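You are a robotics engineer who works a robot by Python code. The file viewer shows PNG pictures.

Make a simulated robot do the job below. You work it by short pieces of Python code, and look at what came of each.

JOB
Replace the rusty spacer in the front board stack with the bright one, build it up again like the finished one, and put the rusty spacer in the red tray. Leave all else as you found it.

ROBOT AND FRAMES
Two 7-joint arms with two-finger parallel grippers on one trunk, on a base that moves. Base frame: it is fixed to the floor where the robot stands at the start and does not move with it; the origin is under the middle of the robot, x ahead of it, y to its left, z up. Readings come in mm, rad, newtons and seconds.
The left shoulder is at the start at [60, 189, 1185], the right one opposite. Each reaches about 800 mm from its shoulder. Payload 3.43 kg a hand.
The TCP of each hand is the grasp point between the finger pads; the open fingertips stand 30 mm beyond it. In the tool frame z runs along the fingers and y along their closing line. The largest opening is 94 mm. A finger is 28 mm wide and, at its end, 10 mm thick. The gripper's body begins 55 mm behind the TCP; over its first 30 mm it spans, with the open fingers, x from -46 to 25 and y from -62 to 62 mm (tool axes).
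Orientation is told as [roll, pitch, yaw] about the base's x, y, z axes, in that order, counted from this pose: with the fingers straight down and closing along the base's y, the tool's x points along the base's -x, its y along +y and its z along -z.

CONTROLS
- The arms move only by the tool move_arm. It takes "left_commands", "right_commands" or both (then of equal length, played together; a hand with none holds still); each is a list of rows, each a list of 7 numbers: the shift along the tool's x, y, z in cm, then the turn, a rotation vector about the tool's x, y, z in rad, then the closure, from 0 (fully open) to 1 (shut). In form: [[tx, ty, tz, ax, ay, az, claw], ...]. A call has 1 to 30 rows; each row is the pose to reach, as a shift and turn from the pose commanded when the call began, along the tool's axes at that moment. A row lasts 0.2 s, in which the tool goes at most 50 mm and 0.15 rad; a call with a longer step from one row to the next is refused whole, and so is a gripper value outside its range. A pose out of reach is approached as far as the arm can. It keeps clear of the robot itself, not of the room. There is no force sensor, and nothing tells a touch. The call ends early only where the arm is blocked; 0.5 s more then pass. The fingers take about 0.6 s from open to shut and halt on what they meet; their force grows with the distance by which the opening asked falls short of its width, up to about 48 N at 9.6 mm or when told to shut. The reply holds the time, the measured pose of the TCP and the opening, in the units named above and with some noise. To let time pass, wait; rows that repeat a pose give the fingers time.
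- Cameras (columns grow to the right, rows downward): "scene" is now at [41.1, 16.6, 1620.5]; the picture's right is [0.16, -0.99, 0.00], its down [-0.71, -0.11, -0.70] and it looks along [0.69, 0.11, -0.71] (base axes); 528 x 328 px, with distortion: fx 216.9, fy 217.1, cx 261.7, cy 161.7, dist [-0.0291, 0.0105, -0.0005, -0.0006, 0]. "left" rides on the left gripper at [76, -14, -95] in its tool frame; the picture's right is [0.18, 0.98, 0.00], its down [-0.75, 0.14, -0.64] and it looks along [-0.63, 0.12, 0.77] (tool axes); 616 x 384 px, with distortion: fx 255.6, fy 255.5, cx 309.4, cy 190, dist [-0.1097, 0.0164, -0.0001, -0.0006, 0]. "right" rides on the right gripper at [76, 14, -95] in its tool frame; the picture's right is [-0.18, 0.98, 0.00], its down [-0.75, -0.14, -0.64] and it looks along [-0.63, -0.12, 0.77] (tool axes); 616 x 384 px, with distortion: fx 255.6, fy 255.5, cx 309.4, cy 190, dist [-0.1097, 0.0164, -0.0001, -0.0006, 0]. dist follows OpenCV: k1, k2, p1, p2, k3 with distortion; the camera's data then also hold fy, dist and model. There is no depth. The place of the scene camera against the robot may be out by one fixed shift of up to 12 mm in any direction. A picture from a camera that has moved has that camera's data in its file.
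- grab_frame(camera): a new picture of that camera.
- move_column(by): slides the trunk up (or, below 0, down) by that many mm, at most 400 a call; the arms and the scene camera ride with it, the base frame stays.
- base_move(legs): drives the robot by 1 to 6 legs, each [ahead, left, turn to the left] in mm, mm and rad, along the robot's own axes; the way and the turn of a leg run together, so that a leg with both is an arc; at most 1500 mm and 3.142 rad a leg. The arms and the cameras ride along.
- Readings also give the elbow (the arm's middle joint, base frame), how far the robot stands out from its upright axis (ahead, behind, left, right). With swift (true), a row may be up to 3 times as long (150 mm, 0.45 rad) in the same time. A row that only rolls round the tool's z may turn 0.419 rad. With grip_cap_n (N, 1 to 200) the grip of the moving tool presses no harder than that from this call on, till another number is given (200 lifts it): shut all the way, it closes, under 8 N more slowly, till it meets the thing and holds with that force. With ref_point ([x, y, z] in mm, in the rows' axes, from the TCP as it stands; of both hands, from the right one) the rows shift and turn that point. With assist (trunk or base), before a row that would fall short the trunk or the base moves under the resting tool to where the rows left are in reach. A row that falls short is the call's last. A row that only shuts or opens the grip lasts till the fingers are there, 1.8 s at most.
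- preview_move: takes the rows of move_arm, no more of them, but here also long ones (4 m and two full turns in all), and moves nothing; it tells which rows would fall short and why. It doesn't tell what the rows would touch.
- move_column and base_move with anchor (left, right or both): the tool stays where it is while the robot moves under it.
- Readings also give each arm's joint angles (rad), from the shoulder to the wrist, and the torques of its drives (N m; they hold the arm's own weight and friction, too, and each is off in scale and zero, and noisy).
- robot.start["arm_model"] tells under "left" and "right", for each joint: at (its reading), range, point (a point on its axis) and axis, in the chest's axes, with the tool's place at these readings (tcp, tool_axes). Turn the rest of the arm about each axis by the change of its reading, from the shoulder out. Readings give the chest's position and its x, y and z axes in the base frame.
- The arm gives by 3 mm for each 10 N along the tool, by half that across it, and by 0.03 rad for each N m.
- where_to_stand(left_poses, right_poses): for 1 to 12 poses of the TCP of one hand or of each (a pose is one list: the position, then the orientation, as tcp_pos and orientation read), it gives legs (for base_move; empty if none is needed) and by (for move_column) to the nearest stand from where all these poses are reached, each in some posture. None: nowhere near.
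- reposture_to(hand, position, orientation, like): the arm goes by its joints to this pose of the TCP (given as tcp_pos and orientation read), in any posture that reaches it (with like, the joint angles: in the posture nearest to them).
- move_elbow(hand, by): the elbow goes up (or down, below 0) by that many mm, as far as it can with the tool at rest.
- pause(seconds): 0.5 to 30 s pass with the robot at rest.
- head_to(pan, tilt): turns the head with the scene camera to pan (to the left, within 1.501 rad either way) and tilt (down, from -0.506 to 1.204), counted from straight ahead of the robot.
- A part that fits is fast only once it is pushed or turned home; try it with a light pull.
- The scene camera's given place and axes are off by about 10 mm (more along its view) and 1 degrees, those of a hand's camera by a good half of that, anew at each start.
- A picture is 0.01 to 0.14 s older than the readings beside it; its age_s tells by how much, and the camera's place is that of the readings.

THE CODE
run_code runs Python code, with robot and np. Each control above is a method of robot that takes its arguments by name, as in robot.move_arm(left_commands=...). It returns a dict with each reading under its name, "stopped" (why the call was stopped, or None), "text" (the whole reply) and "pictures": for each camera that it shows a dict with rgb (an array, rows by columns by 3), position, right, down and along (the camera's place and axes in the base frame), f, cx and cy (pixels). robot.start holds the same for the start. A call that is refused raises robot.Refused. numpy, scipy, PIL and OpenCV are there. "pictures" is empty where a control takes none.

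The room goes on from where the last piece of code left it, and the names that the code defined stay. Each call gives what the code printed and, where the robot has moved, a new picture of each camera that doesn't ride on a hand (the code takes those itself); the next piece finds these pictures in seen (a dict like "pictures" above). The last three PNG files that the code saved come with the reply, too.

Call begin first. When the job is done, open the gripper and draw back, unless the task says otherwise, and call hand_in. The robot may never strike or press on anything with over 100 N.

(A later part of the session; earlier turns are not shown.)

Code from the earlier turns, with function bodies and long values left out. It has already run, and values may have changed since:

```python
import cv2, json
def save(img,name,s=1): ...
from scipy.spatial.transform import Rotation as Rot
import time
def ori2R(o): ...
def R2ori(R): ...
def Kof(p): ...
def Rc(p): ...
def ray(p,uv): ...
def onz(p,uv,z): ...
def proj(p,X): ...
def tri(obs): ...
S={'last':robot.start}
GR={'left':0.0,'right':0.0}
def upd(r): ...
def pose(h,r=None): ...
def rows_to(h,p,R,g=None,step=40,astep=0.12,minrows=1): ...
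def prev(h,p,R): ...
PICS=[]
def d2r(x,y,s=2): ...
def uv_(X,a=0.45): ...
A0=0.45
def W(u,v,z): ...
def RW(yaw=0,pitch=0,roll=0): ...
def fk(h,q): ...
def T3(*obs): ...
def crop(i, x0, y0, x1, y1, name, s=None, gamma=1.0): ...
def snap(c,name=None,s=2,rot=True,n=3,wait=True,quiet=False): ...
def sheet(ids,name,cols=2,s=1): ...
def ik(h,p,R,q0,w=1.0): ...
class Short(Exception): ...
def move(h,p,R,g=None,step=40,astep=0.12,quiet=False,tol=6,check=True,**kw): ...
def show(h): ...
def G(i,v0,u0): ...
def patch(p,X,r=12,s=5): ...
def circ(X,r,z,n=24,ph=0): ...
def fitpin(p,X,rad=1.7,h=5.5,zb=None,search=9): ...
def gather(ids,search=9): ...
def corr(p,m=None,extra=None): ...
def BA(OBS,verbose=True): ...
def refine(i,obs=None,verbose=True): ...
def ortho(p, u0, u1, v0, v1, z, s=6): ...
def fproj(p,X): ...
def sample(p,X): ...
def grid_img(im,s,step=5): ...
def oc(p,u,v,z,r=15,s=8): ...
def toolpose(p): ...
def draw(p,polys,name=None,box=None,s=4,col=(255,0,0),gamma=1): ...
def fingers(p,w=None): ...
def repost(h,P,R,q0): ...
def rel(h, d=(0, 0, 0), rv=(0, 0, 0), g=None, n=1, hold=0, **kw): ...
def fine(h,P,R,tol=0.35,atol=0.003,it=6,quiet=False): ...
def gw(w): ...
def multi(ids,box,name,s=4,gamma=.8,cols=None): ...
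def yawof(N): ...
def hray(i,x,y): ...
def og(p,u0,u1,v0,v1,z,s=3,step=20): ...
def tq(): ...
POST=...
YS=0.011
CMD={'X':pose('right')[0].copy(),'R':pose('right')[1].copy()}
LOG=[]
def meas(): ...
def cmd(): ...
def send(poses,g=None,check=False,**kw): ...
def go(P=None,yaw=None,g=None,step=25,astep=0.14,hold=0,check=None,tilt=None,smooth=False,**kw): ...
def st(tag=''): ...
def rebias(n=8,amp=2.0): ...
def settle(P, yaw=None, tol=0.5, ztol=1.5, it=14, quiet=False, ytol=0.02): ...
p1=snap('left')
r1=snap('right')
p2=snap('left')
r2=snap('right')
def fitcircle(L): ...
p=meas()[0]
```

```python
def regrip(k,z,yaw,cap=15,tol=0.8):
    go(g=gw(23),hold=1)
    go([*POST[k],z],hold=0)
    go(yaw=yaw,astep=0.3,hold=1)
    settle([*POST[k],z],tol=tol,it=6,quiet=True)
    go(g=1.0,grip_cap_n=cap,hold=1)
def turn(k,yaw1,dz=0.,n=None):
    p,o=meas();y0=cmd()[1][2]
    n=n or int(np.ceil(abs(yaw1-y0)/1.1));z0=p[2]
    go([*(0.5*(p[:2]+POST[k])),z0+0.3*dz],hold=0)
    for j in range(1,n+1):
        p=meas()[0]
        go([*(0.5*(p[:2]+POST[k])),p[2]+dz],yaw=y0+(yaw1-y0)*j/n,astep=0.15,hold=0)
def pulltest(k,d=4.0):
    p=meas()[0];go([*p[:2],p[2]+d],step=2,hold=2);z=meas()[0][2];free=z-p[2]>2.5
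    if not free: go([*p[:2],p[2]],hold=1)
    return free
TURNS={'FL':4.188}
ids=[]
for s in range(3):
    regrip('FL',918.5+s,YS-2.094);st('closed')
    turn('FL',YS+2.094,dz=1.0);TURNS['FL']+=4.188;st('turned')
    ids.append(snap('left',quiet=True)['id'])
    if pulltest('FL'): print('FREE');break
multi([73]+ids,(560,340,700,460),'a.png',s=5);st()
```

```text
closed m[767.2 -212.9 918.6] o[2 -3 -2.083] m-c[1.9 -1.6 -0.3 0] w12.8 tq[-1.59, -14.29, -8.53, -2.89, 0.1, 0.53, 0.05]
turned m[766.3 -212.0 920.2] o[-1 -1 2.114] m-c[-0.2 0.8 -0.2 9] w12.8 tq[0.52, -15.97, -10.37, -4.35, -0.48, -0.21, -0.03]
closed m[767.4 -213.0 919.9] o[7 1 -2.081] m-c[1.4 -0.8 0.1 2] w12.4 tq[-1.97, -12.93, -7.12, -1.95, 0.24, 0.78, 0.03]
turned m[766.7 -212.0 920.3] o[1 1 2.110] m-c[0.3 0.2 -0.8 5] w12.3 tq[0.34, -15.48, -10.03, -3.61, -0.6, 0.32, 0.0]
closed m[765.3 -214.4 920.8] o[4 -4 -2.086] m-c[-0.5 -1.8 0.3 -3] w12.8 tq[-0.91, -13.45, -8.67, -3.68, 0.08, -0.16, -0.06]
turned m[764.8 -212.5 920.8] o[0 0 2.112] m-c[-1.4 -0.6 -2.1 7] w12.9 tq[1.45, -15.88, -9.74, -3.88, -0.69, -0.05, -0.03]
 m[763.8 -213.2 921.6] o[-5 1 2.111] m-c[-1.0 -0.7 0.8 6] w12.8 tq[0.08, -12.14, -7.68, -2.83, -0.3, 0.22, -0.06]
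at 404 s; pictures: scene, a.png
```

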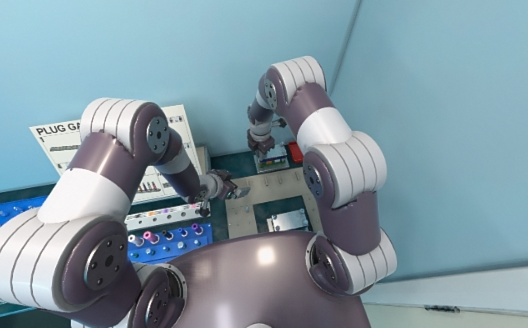

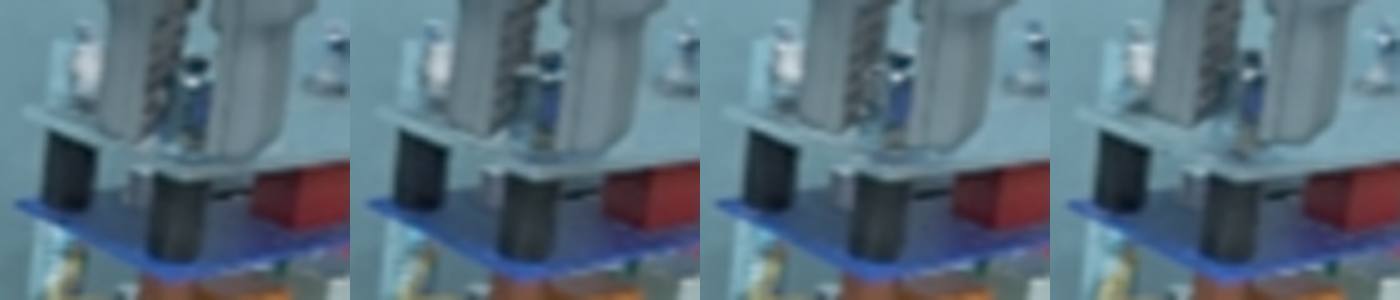

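```python
t0=time.time()
go(g=gw(23),hold=1);go([*POST['FL'],950],step=15);go([770,-300,960],yaw=1.0)
move('left',W(700,-150,893),RW(-0.8,-0.72),tol=12)
p=snap('left','b.png');crop(p['id'],480,240,800,440,'a.png',gamma=1.2)
print(time.time()-t0,S['last']['t'])
```

```text
left [ 698.57 -150.76  893.9 ] [0.005, -0.715, -0.812] w 94.0 q [-0.456, 0.487, 1.002, 1.555, -0.408, -0.627, 0.052] t 409.2 
pic 78 left [606.32 -73.66 913.7 ]
8.096907377243042 409.7
at 410 s; pictures: scene, b.png, a.png
```

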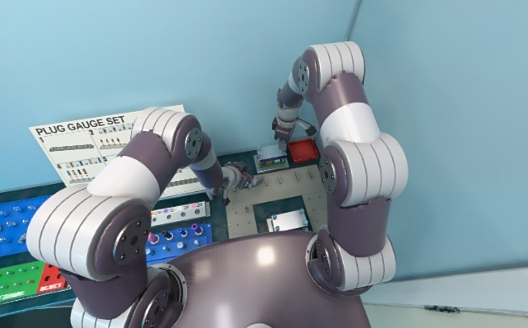

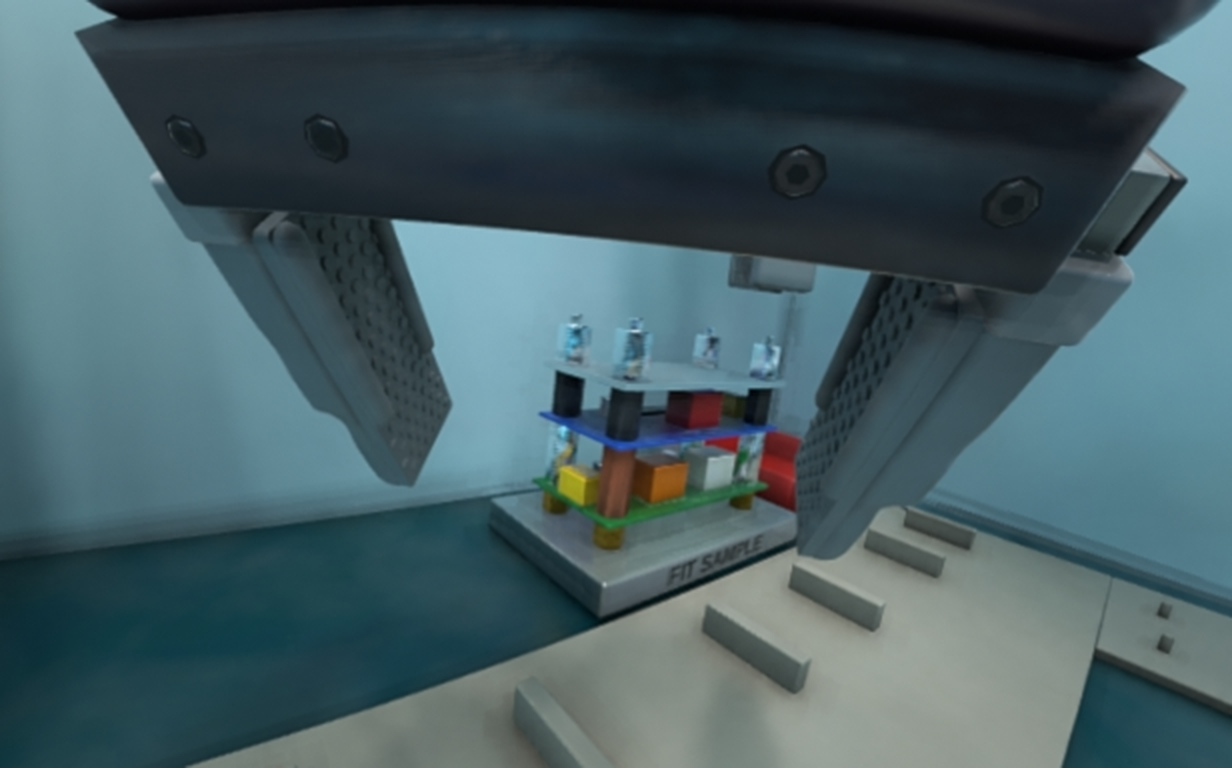

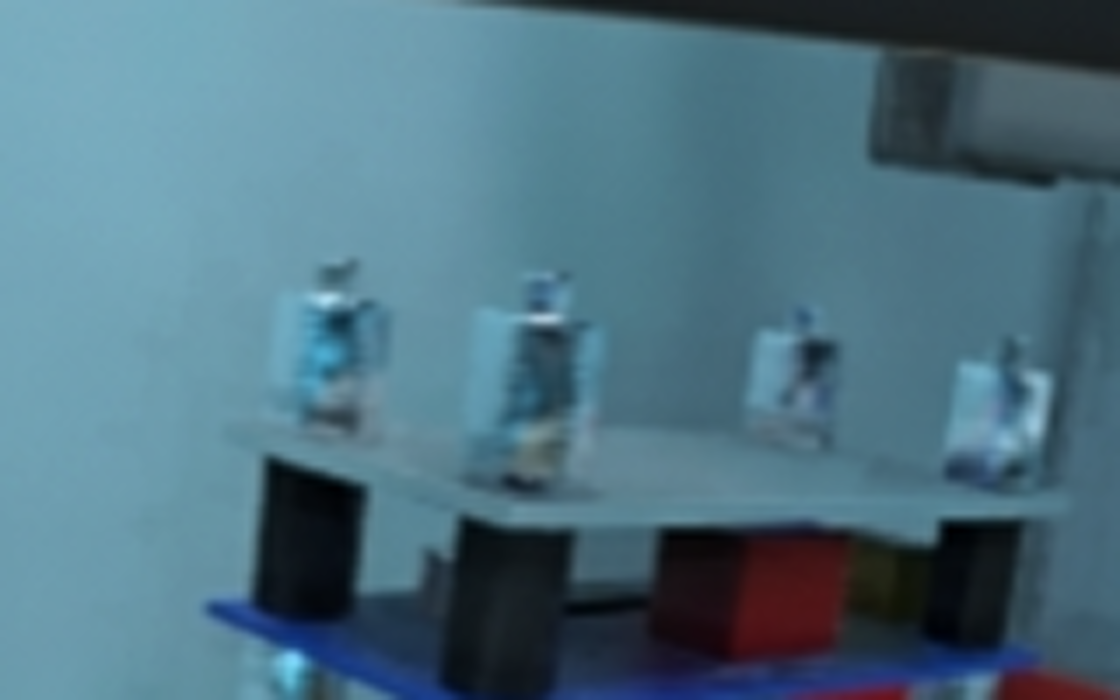

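```python
move('left',W(728,-176,903),RW(-0.8,-0.78),tol=12)
p=snap('left','b.png')
def side(p,uv,z0,z1,hw=12,s=10,marks=(),gamma=1.0):
    c=uv_(p['position'])[:2];d=np.array(uv)-c;d/=np.linalg.norm(d);rgt=np.array([d[1],-d[0]])
    a=np.arange(-hw,hw,1/s);zz=np.arange(z1,z0,-1/s);Z,A=np.meshgrid(zz,a,indexing='ij')
    U=uv[0]+A*rgt[0];V=uv[1]+A*rgt[1]
    im=sample(p,np.stack([U*np.cos(A0)-V*np.sin(A0),U*np.sin(A0)+V*np.cos(A0),Z],-1)).copy()
    if gamma!=1: im=(255*(im/255.)**gamma).astype(np.uint8)
    for z in range(int(np.ceil(z0/5))*5,int(z1)+1,5):
        y=int(round((z1-z)*s));cv2.line(im,(0,y),(12,y),(255,255,0),1);cv2.putText(im,str(z),(14,y+4),0,0.35,(255,255,0),1)
    cv2.line(im,(int(hw*s),0),(int(hw*s),10),(255,0,0),1);cv2.line(im,(int(hw*s),im.shape[0]-10),(int(hw*s),im.shape[0]),(255,0,0),1)
    return im
save(np.hstack([side(corr(p),POST[k],855,915,hw=16) for k in ('BL','FL','BR','FR')]),'a.png')
```

```text
left [ 726.31 -178.16  902.4 ] [-0.005, -0.786, -0.789] w 94.0 q [-0.485, 0.536, 0.962, 1.477, -0.393, -0.628, 0.094] t 410.5 
pic 79 left [ 631.19 -100.34  915.6 ]
at 411 s; pictures: scene, b.png, a.png
```

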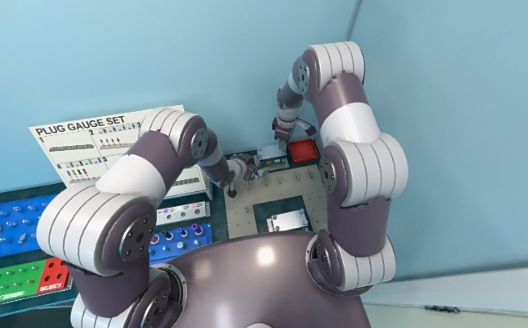

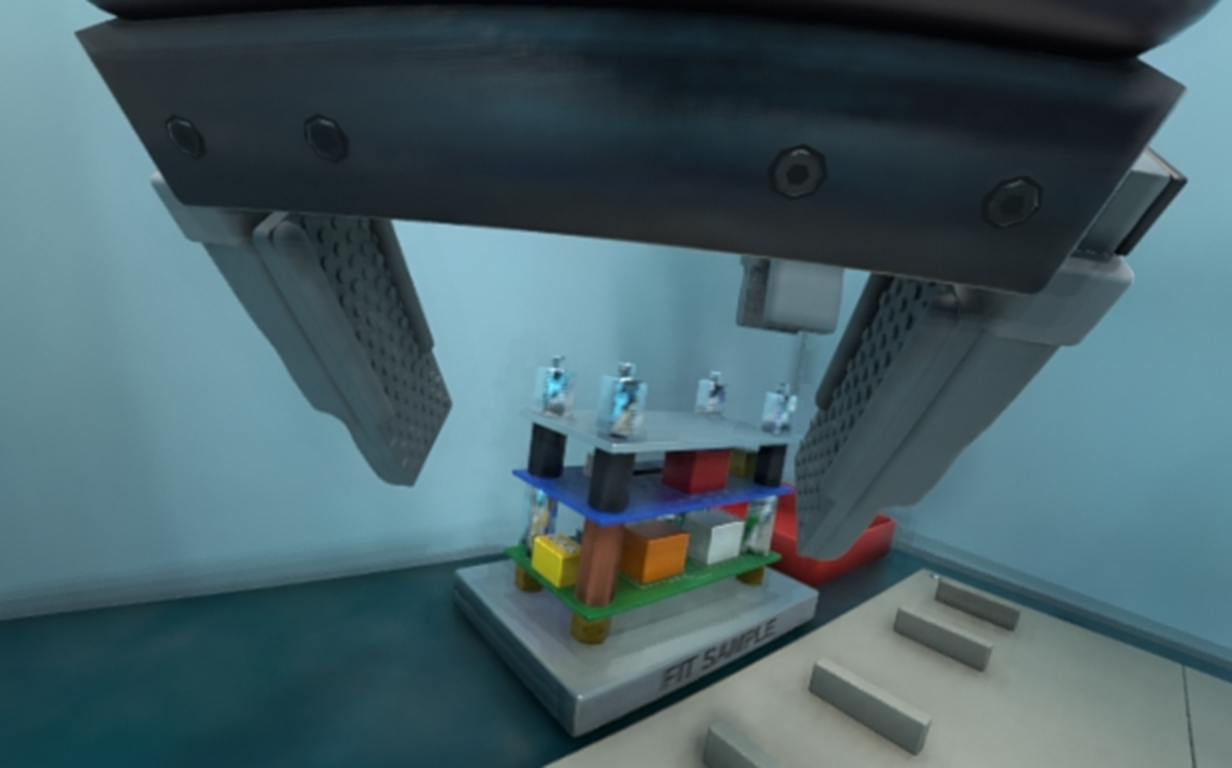

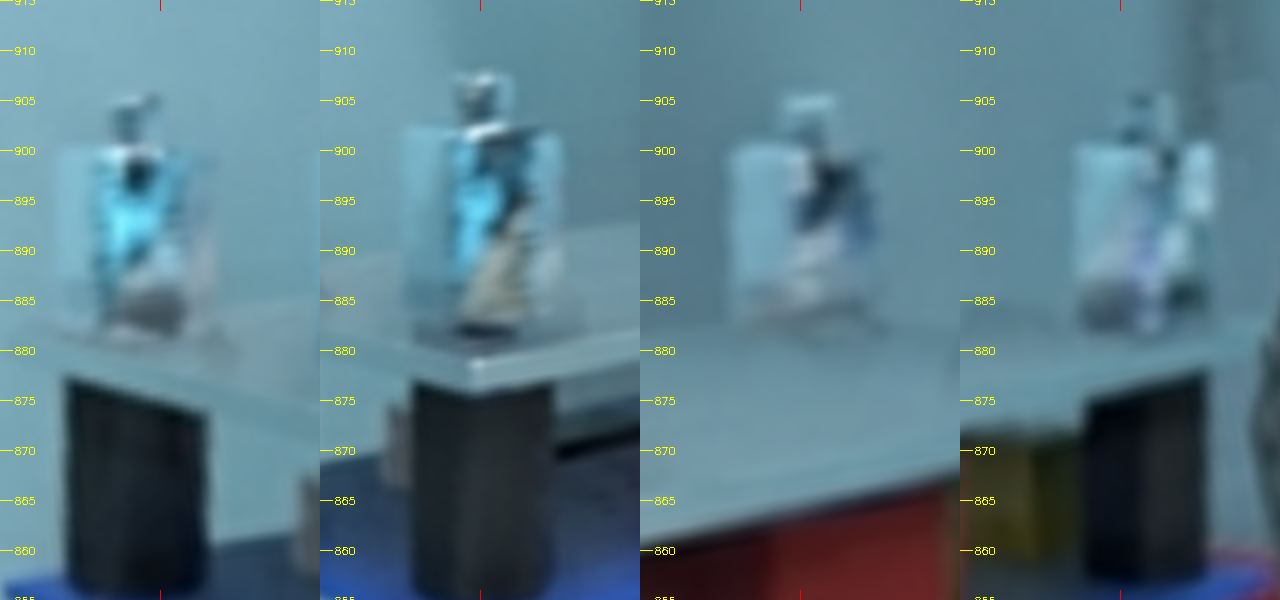

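```python
move('left',W(650,-95,925),RW(-0.85,-0.65),tol=12)
go([*POST['FL'],950],yaw=YS-2.094,hold=1)
go([*POST['FL'],920.5],step=8,hold=1)
free=False
for s in range(3):
    regrip('FL',920.5+0.5*s,YS-2.094);st('closed')
    for y in (0,2.094):
        turn('FL',YS+y,dz=1.0);TURNS['FL']+=2.094;st('turned %.2f'%(TURNS['FL']/6.283))
        free=pulltest('FL')
        if free: break
    if free: break
st('free' if free else 'not free')
p1=snap('left');r1=snap('right')
multi([p1['id']],(520,300,800,620),'a.png');multi([r1['id']],(500,350,720,600),'b.png',s=5)
```

```text
left [651.95 -90.93 925.8 ] [0.002, -0.651, -0.854] w 94.0 q [-0.309, 0.26, 1.033, 1.831, -0.569, -0.637, 0.012] t 412.1 
closed m[764.2 -211.9 920.4] o[-2 -7 -2.083] m-c[-0.5 0.1 -0.6 -0] w12.8 tq[-0.53, -15.29, -10.39, -4.91, -0.18, -0.59, 0.01]
turned 3.00 m[764.6 -211.8 920.7] o[-1 0 0.020] m-c[-0.5 0.5 -0.8 9] w12.8 tq[-0.03, -14.55, -9.7, -3.74, -0.42, 0.26, 0.0]
turned 3.33 m[763.4 -212.6 921.2] o[3 -4 2.109] m-c[-1.2 -0.1 -1.0 4] w12.8 tq[1.65, -16.56, -11.5, -5.33, -0.87, -0.35, -0.04]
closed m[764.5 -212.0 919.9] o[0 -9 -2.079] m-c[-0.8 -0.3 -1.4 4] w12.7 tq[-0.57, -15.21, -10.82, -4.93, -0.15, -0.54, -0.01]
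turned 3.67 m[763.0 -212.2 921.1] o[0 7 0.011] m-c[-1.8 0.1 0.3 -0] w12.8 tq[-0.75, -14.01, -10.14, -4.86, -0.21, -0.79, -0.03]
turned 4.00 m[764.6 -213.5 921.2] o[0 3 2.109] m-c[0.0 -0.7 -0.5 4] w12.7 tq[-1.14, -14.26, -9.16, -3.55, -0.09, 0.06, -0.06]
closed m[765.0 -211.3 922.7] o[-1 -4 -2.082] m-c[-0.6 -0.4 0.8 1] w12.7 tq[-0.55, -15.35, -10.49, -4.8, -0.26, -0.59, 0.05]
turned 4.33 m[762.3 -211.5 922.7] o[1 8 0.013] m-c[-2.2 -0.4 0.1 2] w12.6 tq[-0.39, -15.93, -11.25, -5.92, -0.24, -1.09, -0.02]
free m[763.1 -213.8 925.9] o[-1 -4 0.014] m-c[0.8 -2.3 -0.8 3] w12.6 tq[-1.92, -13.62, -8.77, -3.12, 0.03, 0.51, 0.01]
pic 80 left [563.78 -10.69 954.  ]
pic 81 right [ 685.   -198.62 1020.8 ]
at 467 s; pictures: scene, a.png, b.png
```

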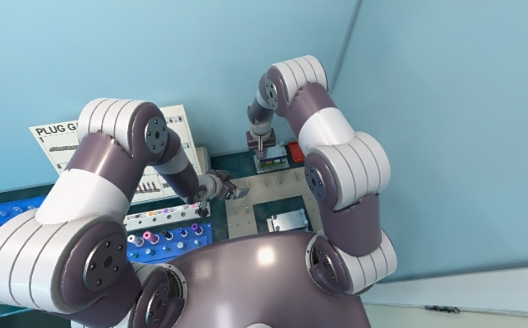

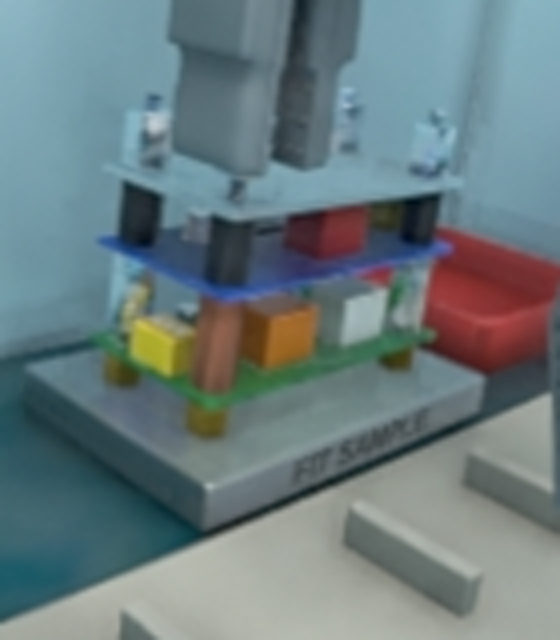

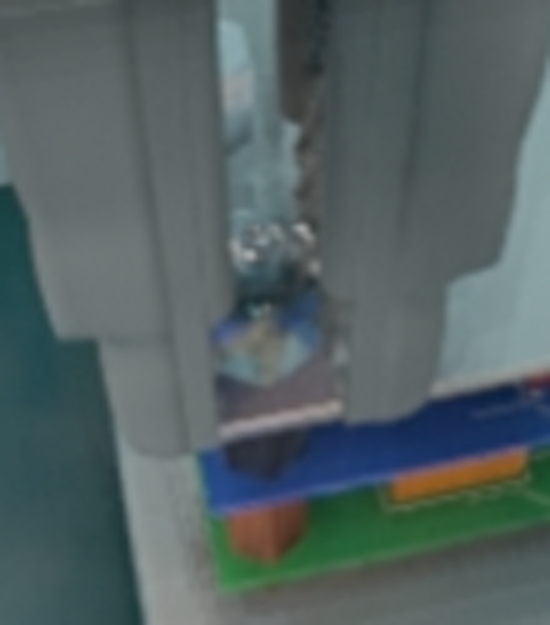

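```python
move('left',W(570,-30,1000),RW(-0.8,-0.55),tol=14)
go([*meas()[0][:2],955],step=10,hold=1);r2=snap('right')
SPOT={'nFL':(803,-75,800),'nBL':(803,-115,800),'nFR':(770,-75,800),'nBR':(770,-115,800)}
def putdown(spot,drop,yaw=0.0,travel=955):
    # drop: part's bottom below the TCP
    u,v,z=spot
    go([cmd()[0][0],cmd()[0][1],travel],step=15)
    go([min(u,775),v,travel-10],yaw=yaw,tilt=(0,0));go([u,v,z+drop+40]);go([u,v,z+drop+5],step=12,hold=1);st('above')
    for k in range(8):
        go([u,v,cmd()[0][2]-1.3],hold=1);e=meas()[0][2]-cmd()[0][2]
        if e>1.7 and cmd()[0][2]<z+drop+1: break
    st('down');return meas()[0]
Pd=putdown(SPOT['nFL'],37)
r3=snap('right','b.png');multi([r1['id'],r2['id'],r3['id']],(500,350,720,600),'a.png',s=4)
```

```text
left [ 571.52  -30.53 1000.7 ] [0.002, -0.548, -0.798] w 94.0 q [-0.187, -0.141, 0.895, 2.337, -0.672, -0.511, 0.052] t 468.4 
pic 82 right [ 686.67 -199.76 1050.6 ]
above m[802.9 -76.0 839.8] o[-7 0 0.002] m-c[-0.1 -1.0 -2.2 2] w12.6 tq[-0.25, -17.91, -9.74, -4.25, -0.05, -0.1, -0.06]
down m[802.8 -77.2 835.0] o[-6 4 0.003] m-c[-0.2 -2.2 2.1 3] w12.6 tq[-0.69, -15.49, -9.41, -4.63, -0.16, -0.62, 0.0]
pic 83 right [726.97 -62.09 928.1 ]
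at 479 s; pictures: scene, b.png, a.png
```

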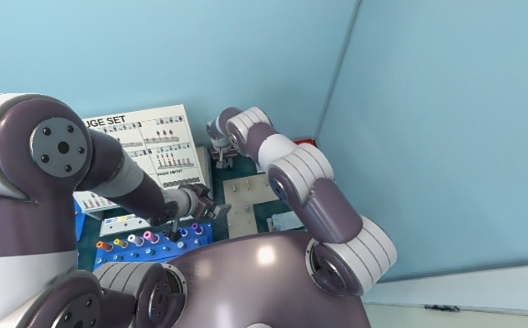

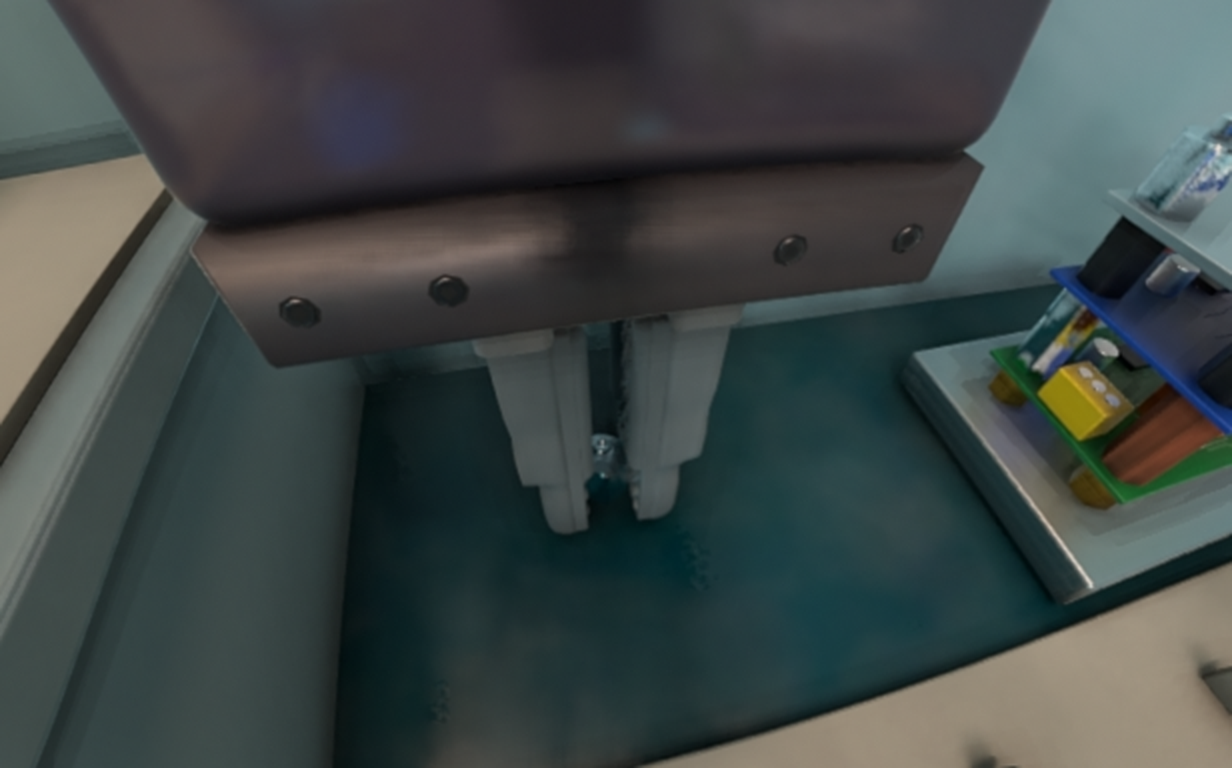

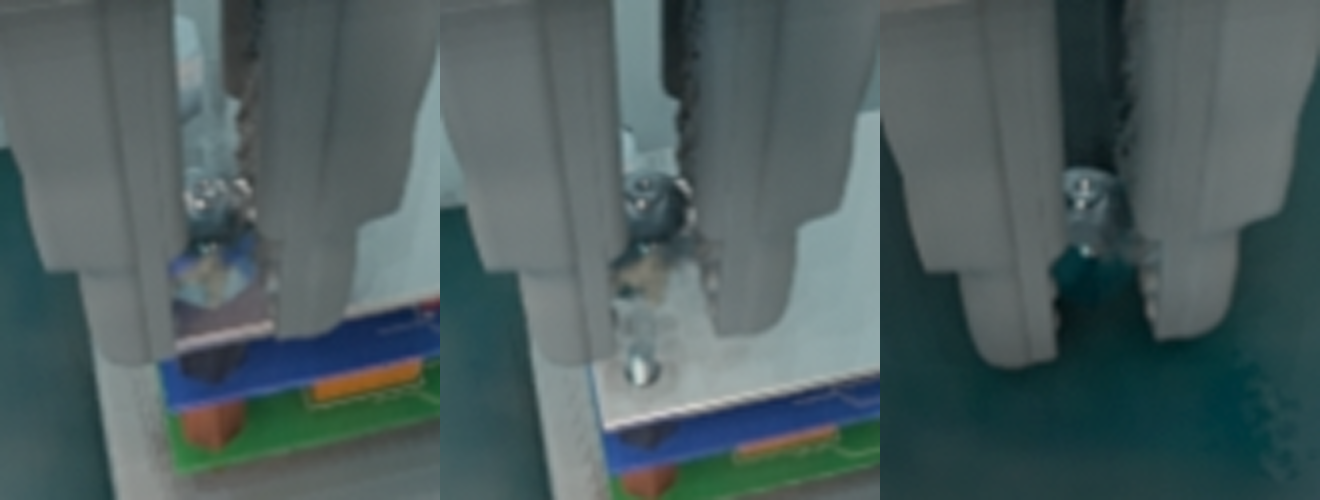

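```python
def plog(n):
    for l in LOG[-n:]: print(f"c[{l[1][0]:.1f} {l[1][1]:.1f} {l[1][2]:.1f}] m[{l[3][0]:.1f} {l[3][1]:.1f} {l[3][2]:.1f}] o[{l[4][0]*1e3:.0f} {l[4][1]*1e3:.0f} {l[4][2]:.3f}] w{l[5]} tq{l[6]}")
go(cmd()[0]+[0,0,-1],hold=1);plog(9)
```

```text
c[803.0 -75.0 842.0] m[802.9 -76.0 839.8] o[-7 0 0.002] w12.6 tq[-0.25, -17.91, -9.74, -4.25, -0.05, -0.1, -0.06]
c[803.0 -75.0 840.7] m[804.2 -76.9 839.6] o[-7 0 0.002] w12.6 tq[-0.81, -17.81, -9.9, -4.6, -0.05, -0.07, -0.01]
c[803.0 -75.0 839.4] m[802.9 -76.1 838.4] o[-7 0 0.002] w12.6 tq[-0.79, -17.63, -9.9, -4.65, -0.05, -0.08, 0.0]
c[803.0 -75.0 838.1] m[803.5 -76.6 837.1] o[-7 0 0.002] w12.6 tq[-0.82, -17.43, -10.09, -4.64, -0.11, -0.02, 0.03]
c[803.0 -75.0 836.8] m[802.4 -76.2 837.1] o[-7 2 0.002] w12.6 tq[-0.93, -17.8, -10.09, -4.5, -0.07, -0.11, -0.01]
c[803.0 -75.0 835.5] m[802.4 -76.5 835.1] o[-7 0 0.002] w12.6 tq[-0.74, -17.51, -9.91, -4.48, -0.04, -0.1, -0.01]
c[803.0 -75.0 834.2] m[802.6 -77.2 835.0] o[-5 3 0.002] w12.6 tq[0.43, -16.24, -9.66, -4.48, -0.28, -0.28, -0.01]
c[803.0 -75.0 832.9] m[802.8 -77.2 835.0] o[-6 4 0.003] w12.6 tq[-0.69, -15.49, -9.41, -4.63, -0.16, -0.62, 0.0]
c[803.0 -75.0 831.9] m[802.9 -77.1 835.0] o[-7 3 0.002] w12.6 tq[0.97, -15.11, -8.06, -3.83, -0.44, -0.68, -0.01]
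at 480 s; pictures: scene
```

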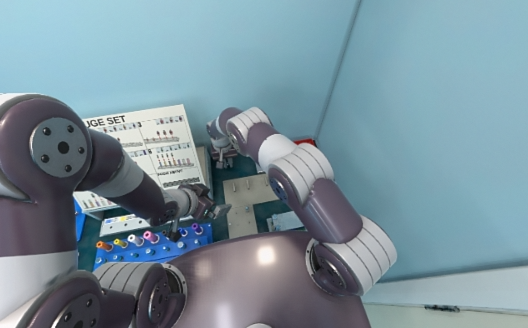

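```python
PARK={}
def release(name,w=26):
    p,o=meas();go([cmd()[0][0],cmd()[0][1],p[2]-0.6],hold=1);p,o=meas()
    PARK[name]=(p.copy(),o.copy(),snap('right',quiet=True)['id'])
    go(g=gw(w),hold=2);r=snap('right',quiet=True);go([cmd()[0][0],cmd()[0][1],p[2]+40],step=10,hold=1);r2=snap('right',quiet=True);return r['id'],r2['id']
a,b=release('nFL');multi([a,b],(480,350,740,700),'a.png',s=4,gamma=.6)
go([775,-100,950]);go([775,-260,950],g=0.0);rebias(8);go([775,-260,950],yaw=0,tilt=(0,0))
ids=[]
for (u,v,z,yaw) in [(780,-250,945,1.2),(775,-260,945,0),(780,-270,945,-1.2)]:
    go([u,v,z],yaw=yaw,hold=1);ids.append(snap('right')['id'])
save(np.vstack([np.hstack([oc(corr(PICS[i]),*POST[k],899.5 if k!='FL' else 884) for i in ids]) for k in POST]),'b.png')
```

```text
bias [ 0.34 -0.98 -0.84] [-5.87  0.65  1.26] sd [0.39 0.39 0.56] [1.16 1.2  2.  ]
pic 87 right [ 737.91 -316.92 1038.8 ]
pic 88 right [ 698.97 -246.02 1039.6 ]
pic 89 right [ 766.08 -191.48 1039.6 ]
at 502 s; pictures: scene, a.png, b.png
```

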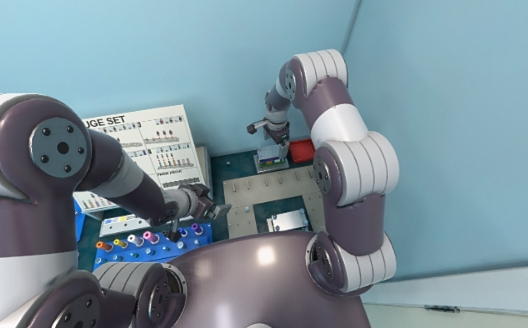

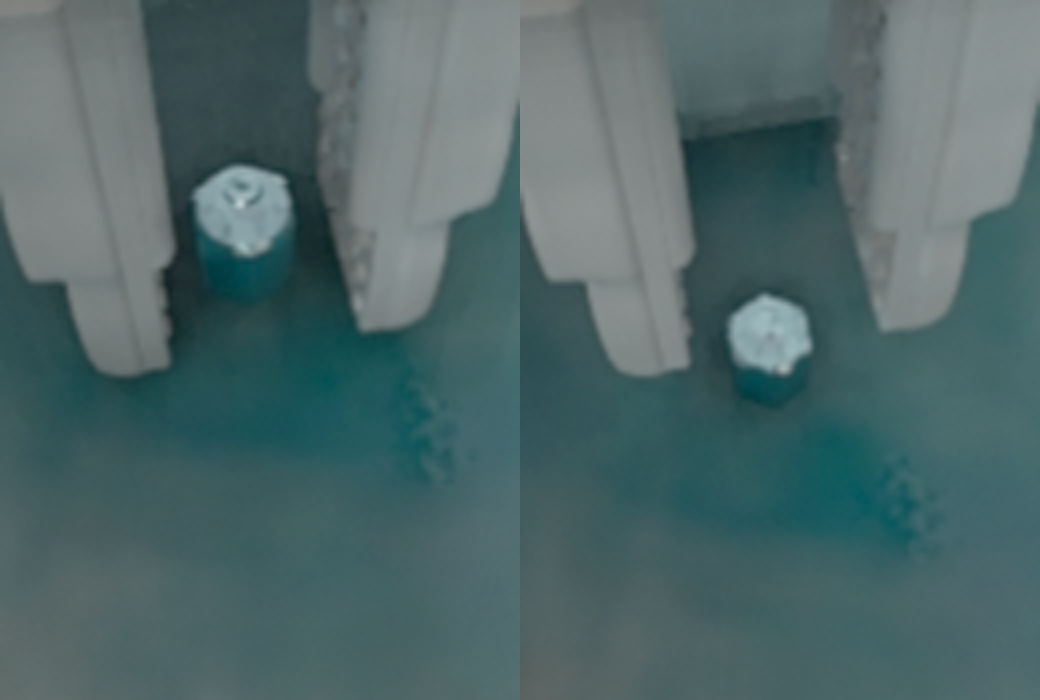

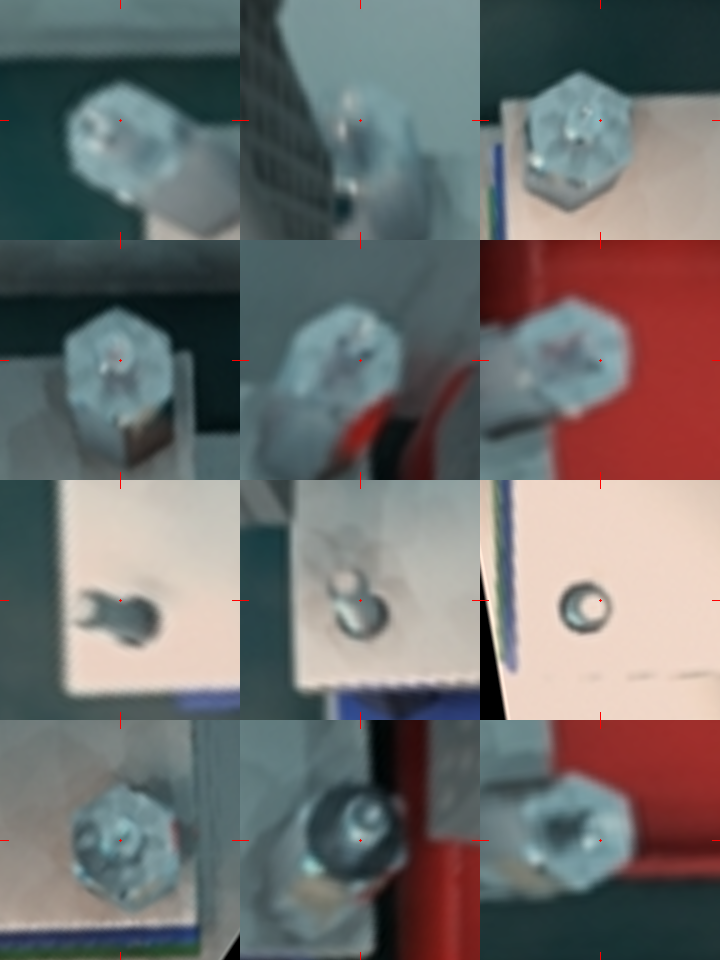

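```python
POST={'BL':np.array([802.4,-210.9]),'BR':np.array([804.8,-303.0]),'FL':np.array([764.3,-211.8]),'FR':np.array([766.7,-304.0])};YS=0.025
def stroke(k,z,y0,y1,dz,cap=15,verbose=True,first=False):
    if first: settle([*POST[k],z],tol=0.8,it=6,quiet=True);go(g=1.0,grip_cap_n=cap,hold=1)
    else: regrip(k,z,y0,cap=cap)
    w0=S['last']['right_gripper_width'];za=meas()[0][2];n0=len(LOG)
    turn(k,y1,dz=dz)
    M=np.array([l[3] for l in LOG[n0:]]);POST[k]=0.5*POST[k]+0.5*M[:,:2].mean(0)
    w=[l[5] for l in LOG[n0:]];t7=[l[6][6] for l in LOG[n0:]]
    if verbose: print(f'{k} w0 {w0} wmax {max(w)} z {za:.1f}->{meas()[0][2]:.1f} post {POST[k]} t7 {t7}')
    return w0,max(w)
def unscrew(k,z,hexyaw,rng,tmin,tmax,pitch=0.8,cap0=25,travel=950):
    # hexyaw: a yaw at which the fingers lie on flats
    y=hexyaw+np.ceil((-rng-0.06-hexyaw)/(np.pi/3))*(np.pi/3)
    go([*POST[k],travel],yaw=y,g=gw(23),tilt=(0,0),hold=1);go([*POST[k],z],step=8,hold=1)
    T=0;first=True
    while T<tmax:
        y1=YS+rng
        w0,wm=stroke(k,z+T*pitch,y,y1,1.0,cap=cap0 if first else 15,first=first);first=False
        if not 11.3<w0<13.6 or wm>13.9: raise Short(f'odd grip {w0} {wm}')
        T+=(y1-y)/(2*np.pi);y=y1-2*rng;TURNS[k]=T
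        if T>=tmin and pulltest(k):
            print('free after',T);st();return True
    raise Short('not free')
unscrew('FR',917,YS,2*np.pi/3,3.9,6.1)
r1=snap('right');go([*meas()[0][:2],955],step=10,hold=1);r2=snap('right')
multi([r1['id'],r2['id']],(460,350,760,650),'a.png',s=4)
```

```text
FR w0 12.2 wmax 12.2 z 918.0->918.0 post [ 767.02 -304.83] t7 [0.01, 0.02, 0.0, -0.04, -0.04]
FR w0 12.9 wmax 13.0 z 918.4->919.2 post [ 767.21 -304.83] t7 [-0.02, 0.0, -0.01, -0.05, -0.03]
FR w0 12.4 wmax 12.4 z 917.7->919.5 post [ 767.36 -304.73] t7 [-0.04, -0.05, 0.03, 0.04, 0.05]
FR w0 12.4 wmax 12.4 z 919.2->919.7 post [ 767.13 -304.77] t7 [-0.02, 0.04, 0.0, -0.01, -0.04]
FR w0 12.8 wmax 12.8 z 920.3->919.7 post [ 767.08 -304.51] t7 [-0.03, -0.06, 0.07, -0.06, -0.03]
FR w0 12.8 wmax 12.8 z 919.8->919.6 post [ 767.42 -304.76] t7 [0.04, -0.05, -0.01, -0.03, -0.02]
FR w0 12.7 wmax 12.7 z 920.6->921.8 post [ 766.61 -305.2 ] t7 [-0.02, -0.04, 0.03, 0.01, -0.01]
free after 4.666666666666666
 m[766.5 -306.6 927.0] o[-2 -5 2.118] m-c[-0.3 -1.1 1.2 -1] w12.7 tq[-0.73, -14.0, -9.14, -3.82, -0.09, -0.06, 0.0]
pic 90 right [ 793.73 -379.08 1020.2 ]
pic 91 right [ 793.63 -378.59 1048.2 ]
at 617 s; pictures: scene, a.png
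```

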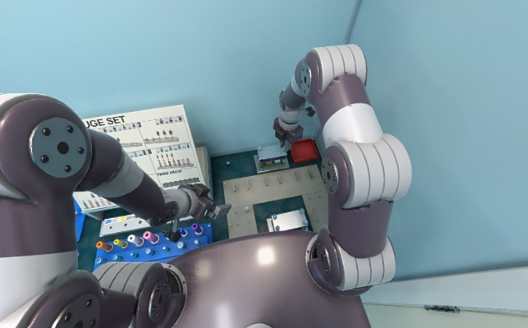

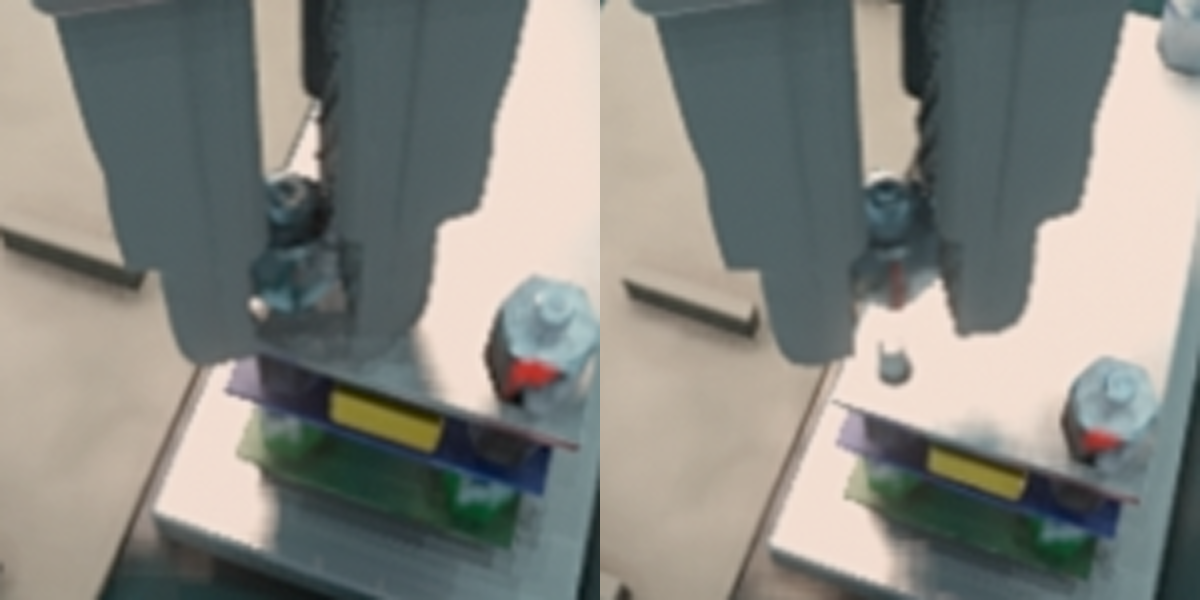

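```python
def touchdown(u,v,zexp,dzs=1.2,maxover=5,thr=1.6):
    # go down in small steps until the shoulder torque and the lag show contact
    base=[S['last']['right_joint torques'][1]]
    while cmd()[0][2]>zexp-maxover:
        go([u,v,cmd()[0][2]-dzs],hold=1);t=S['last']['right_joint torques'][1];e=meas()[0][2]-cmd()[0][2]
        if t-np.median(base)>thr and e>1.0: return True
        if t-np.median(base)<0.6: base.append(t)
    return False
def putdown(spot,drop,yaw=0.0,travel=955):
    u,v,z=spot
    go([cmd()[0][0],cmd()[0][1],travel],step=15);go([min(cmd()[0][0],785),cmd()[0][1],travel],yaw=yaw,tilt=(0,0))
    go([min(u,775),v,travel-5]);go([u,v,z+drop+45]);go([u,v,z+drop+5],step=12,hold=1)
    ok=touchdown(u,v,z+drop);st('down %s'%ok)
    if not ok: raise Short('no contact')
putdown(SPOT['nFR'],35.5)
a,b=release('nFR');multi([a,b],(480,350,740,700),'a.png',s=4,gamma=.6)
go([775,-100,950]);go([785,-215,950])
unscrew('BL',917,YS,np.pi/2,3.9,6.1)
r1=snap('right');go([*meas()[0][:2],955],step=10,hold=1);r2=snap('right')
multi([r1['id'],r2['id']],(460,350,760,650),'b.png',s=4)
```

```text
down False m[770.1 -75.6 831.9] o[4 -7 0.001] m-c[0.1 -0.6 2.2 1] w12.7 tq[-1.49, -15.46, -9.04, -4.0, 0.04, -0.04, 0.03]
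Traceback (most recent call last):
  File "code75", line 16, in <module>
    putdown(SPOT['nFR'],35.5)
    ~~~~~~~^^^^^^^^^^^^^^^^^^
  File "code75", line 15, in putdown
    if not ok: raise Short('no contact')
               ^^^^^^^^^^^^^^^^^^^^^^^^^
Short: no contact
at 631 s; pictures: scene
```

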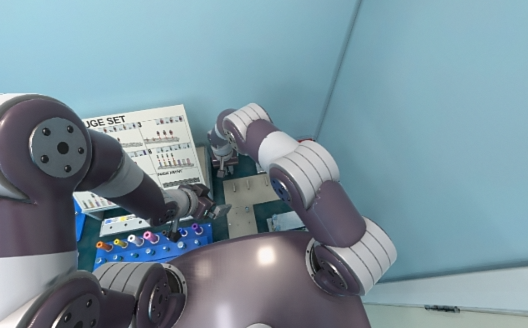

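```python
plog(11);r=snap('right');multi([r2['id'],r['id']],(460,350,760,650),'a.png',s=4,gamma=.6)
```

```text
c[770.0 -75.0 880.5] m[769.3 -74.7 880.8] o[4 -5 0.001] w12.7 tq[-0.96, -16.91, -9.43, -4.08, -0.07, -0.11, 0.0]
c[770.0 -75.0 840.5] m[770.8 -73.9 841.3] o[5 -7 0.001] w12.7 tq[-0.62, -16.58, -9.72, -4.01, -0.02, -0.03, -0.03]
c[770.0 -75.0 839.3] m[771.2 -75.9 840.5] o[5 -5 0.001] w12.7 tq[-0.68, -17.1, -9.81, -4.28, -0.02, -0.09, -0.05]
c[770.0 -75.0 838.1] m[771.7 -75.8 838.9] o[5 -7 0.001] w12.7 tq[-0.68, -16.65, -9.53, -4.31, -0.08, -0.13, -0.03]
c[770.0 -75.0 836.9] m[769.8 -74.4 837.9] o[5 -7 0.001] w12.7 tq[-1.08, -16.19, -9.77, -4.22, -0.13, 0.05, 0.02]
c[770.0 -75.0 835.7] m[771.2 -73.3 836.1] o[5 -7 0.001] w12.7 tq[-0.67, -16.78, -9.8, -4.05, -0.05, -0.05, -0.03]
c[770.0 -75.0 834.5] m[770.8 -74.9 836.2] o[5 -7 0.001] w12.7 tq[-0.58, -17.02, -9.95, -3.88, -0.09, -0.08, -0.01]
c[770.0 -75.0 833.3] m[770.8 -75.6 834.5] o[5 -7 0.001] w12.7 tq[-0.59, -16.82, -9.6, -4.2, -0.04, -0.06, -0.07]
c[770.0 -75.0 832.1] m[770.2 -75.8 833.4] o[5 -7 0.001] w12.7 tq[-0.8, -16.8, -9.68, -4.12, -0.06, -0.1, 0.02]
c[770.0 -75.0 830.9] m[770.0 -75.9 832.1] o[5 -7 0.001] w12.7 tq[-0.58, -16.75, -9.52, -4.18, -0.08, -0.11, -0.02]
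c[770.0 -75.0 829.7] m[770.1 -75.6 831.9] o[4 -7 0.001] w12.7 tq[-1.49, -15.46, -9.04, -4.0, 0.04, -0.04, 0.03]
pic 92 right [693.35 -60.17 925.8 ]
at 631 s; pictures: scene, a.png
```

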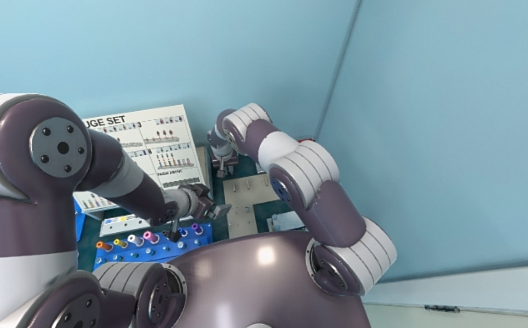

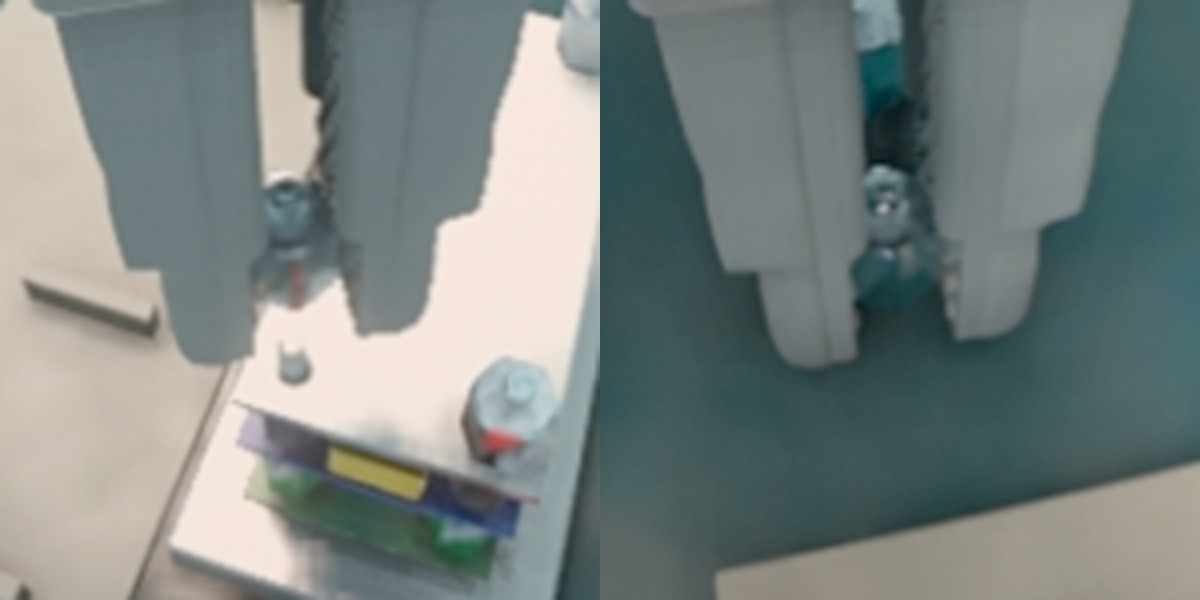

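```python
go(cmd()[0]+[0,0,-1],hold=1);plog(1)
assert meas()[0][2]>831.3
a,b=release('nFR');multi([a,b],(480,300,740,700),'a.png',s=4,gamma=.6)
go([775,-100,950]);go([785,-215,950])
unscrew('BL',918,YS,np.pi/2,3.9,6.1)
r1=snap('right');go([*meas()[0][:2],955],step=10,hold=1);r2=snap('right')
multi([r1['id'],r2['id']],(460,350,760,650),'b.png',s=4)
```

```text
c[770.0 -75.0 828.7] m[770.0 -75.5 831.9] o[4 -7 0.001] w12.7 tq[-1.76, -13.95, -8.31, -3.71, 0.2, -0.08, 0.02]
BL w0 12.3 wmax 12.3 z 917.5->917.0 post [ 801.48 -211.91] t7 [-0.06, -0.09, -0.02, -0.04]
BL w0 12.6 wmax 12.7 z 918.1->918.8 post [ 801.56 -212.16] t7 [0.0, -0.07, -0.04, -0.05]
BL w0 12.5 wmax 12.5 z 918.3->918.7 post [ 801.78 -211.83] t7 [0.03, 0.0, 0.0, 0.01]
BL w0 12.7 wmax 12.7 z 919.1->919.6 post [ 802.03 -212.08] t7 [-0.03, -0.08, -0.05, -0.09]
BL w0 12.7 wmax 12.7 z 920.0->919.3 post [ 801.87 -212.24] t7 [0.06, 0.02, 0.03, 0.0]
BL w0 12.4 wmax 12.4 z 920.0->921.9 post [ 801.74 -212.32] t7 [-0.07, -0.04, 0.03, 0.02]
BL w0 12.9 wmax 12.8 z 920.8->921.4 post [ 801.82 -212.09] t7 [-0.03, -0.04, -0.01, -0.03]
BL w0 12.8 wmax 12.8 z 921.0->923.2 post [ 801.31 -211.77] t7 [-0.03, -0.04, -0.02, -0.06]
BL w0 12.6 wmax 12.6 z 921.5->922.9 post [ 801.3  -210.84] t7 [-0.02, -0.06, -0.02, -0.01]
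free after 4.416666666666666
 m[799.9 -209.7 927.2] o[1 -3 1.598] m-c[-0.5 -1.8 0.3 2] w12.6 tq[-0.18, -15.3, -9.33, -3.53, -0.38, 0.48, 0.04]
pic 96 right [ 786.04 -284.42 1021.7 ]
pic 97 right [ 788.07 -285.28 1053.1 ]
at 756 s; pictures: scene, a.png, b.png
```

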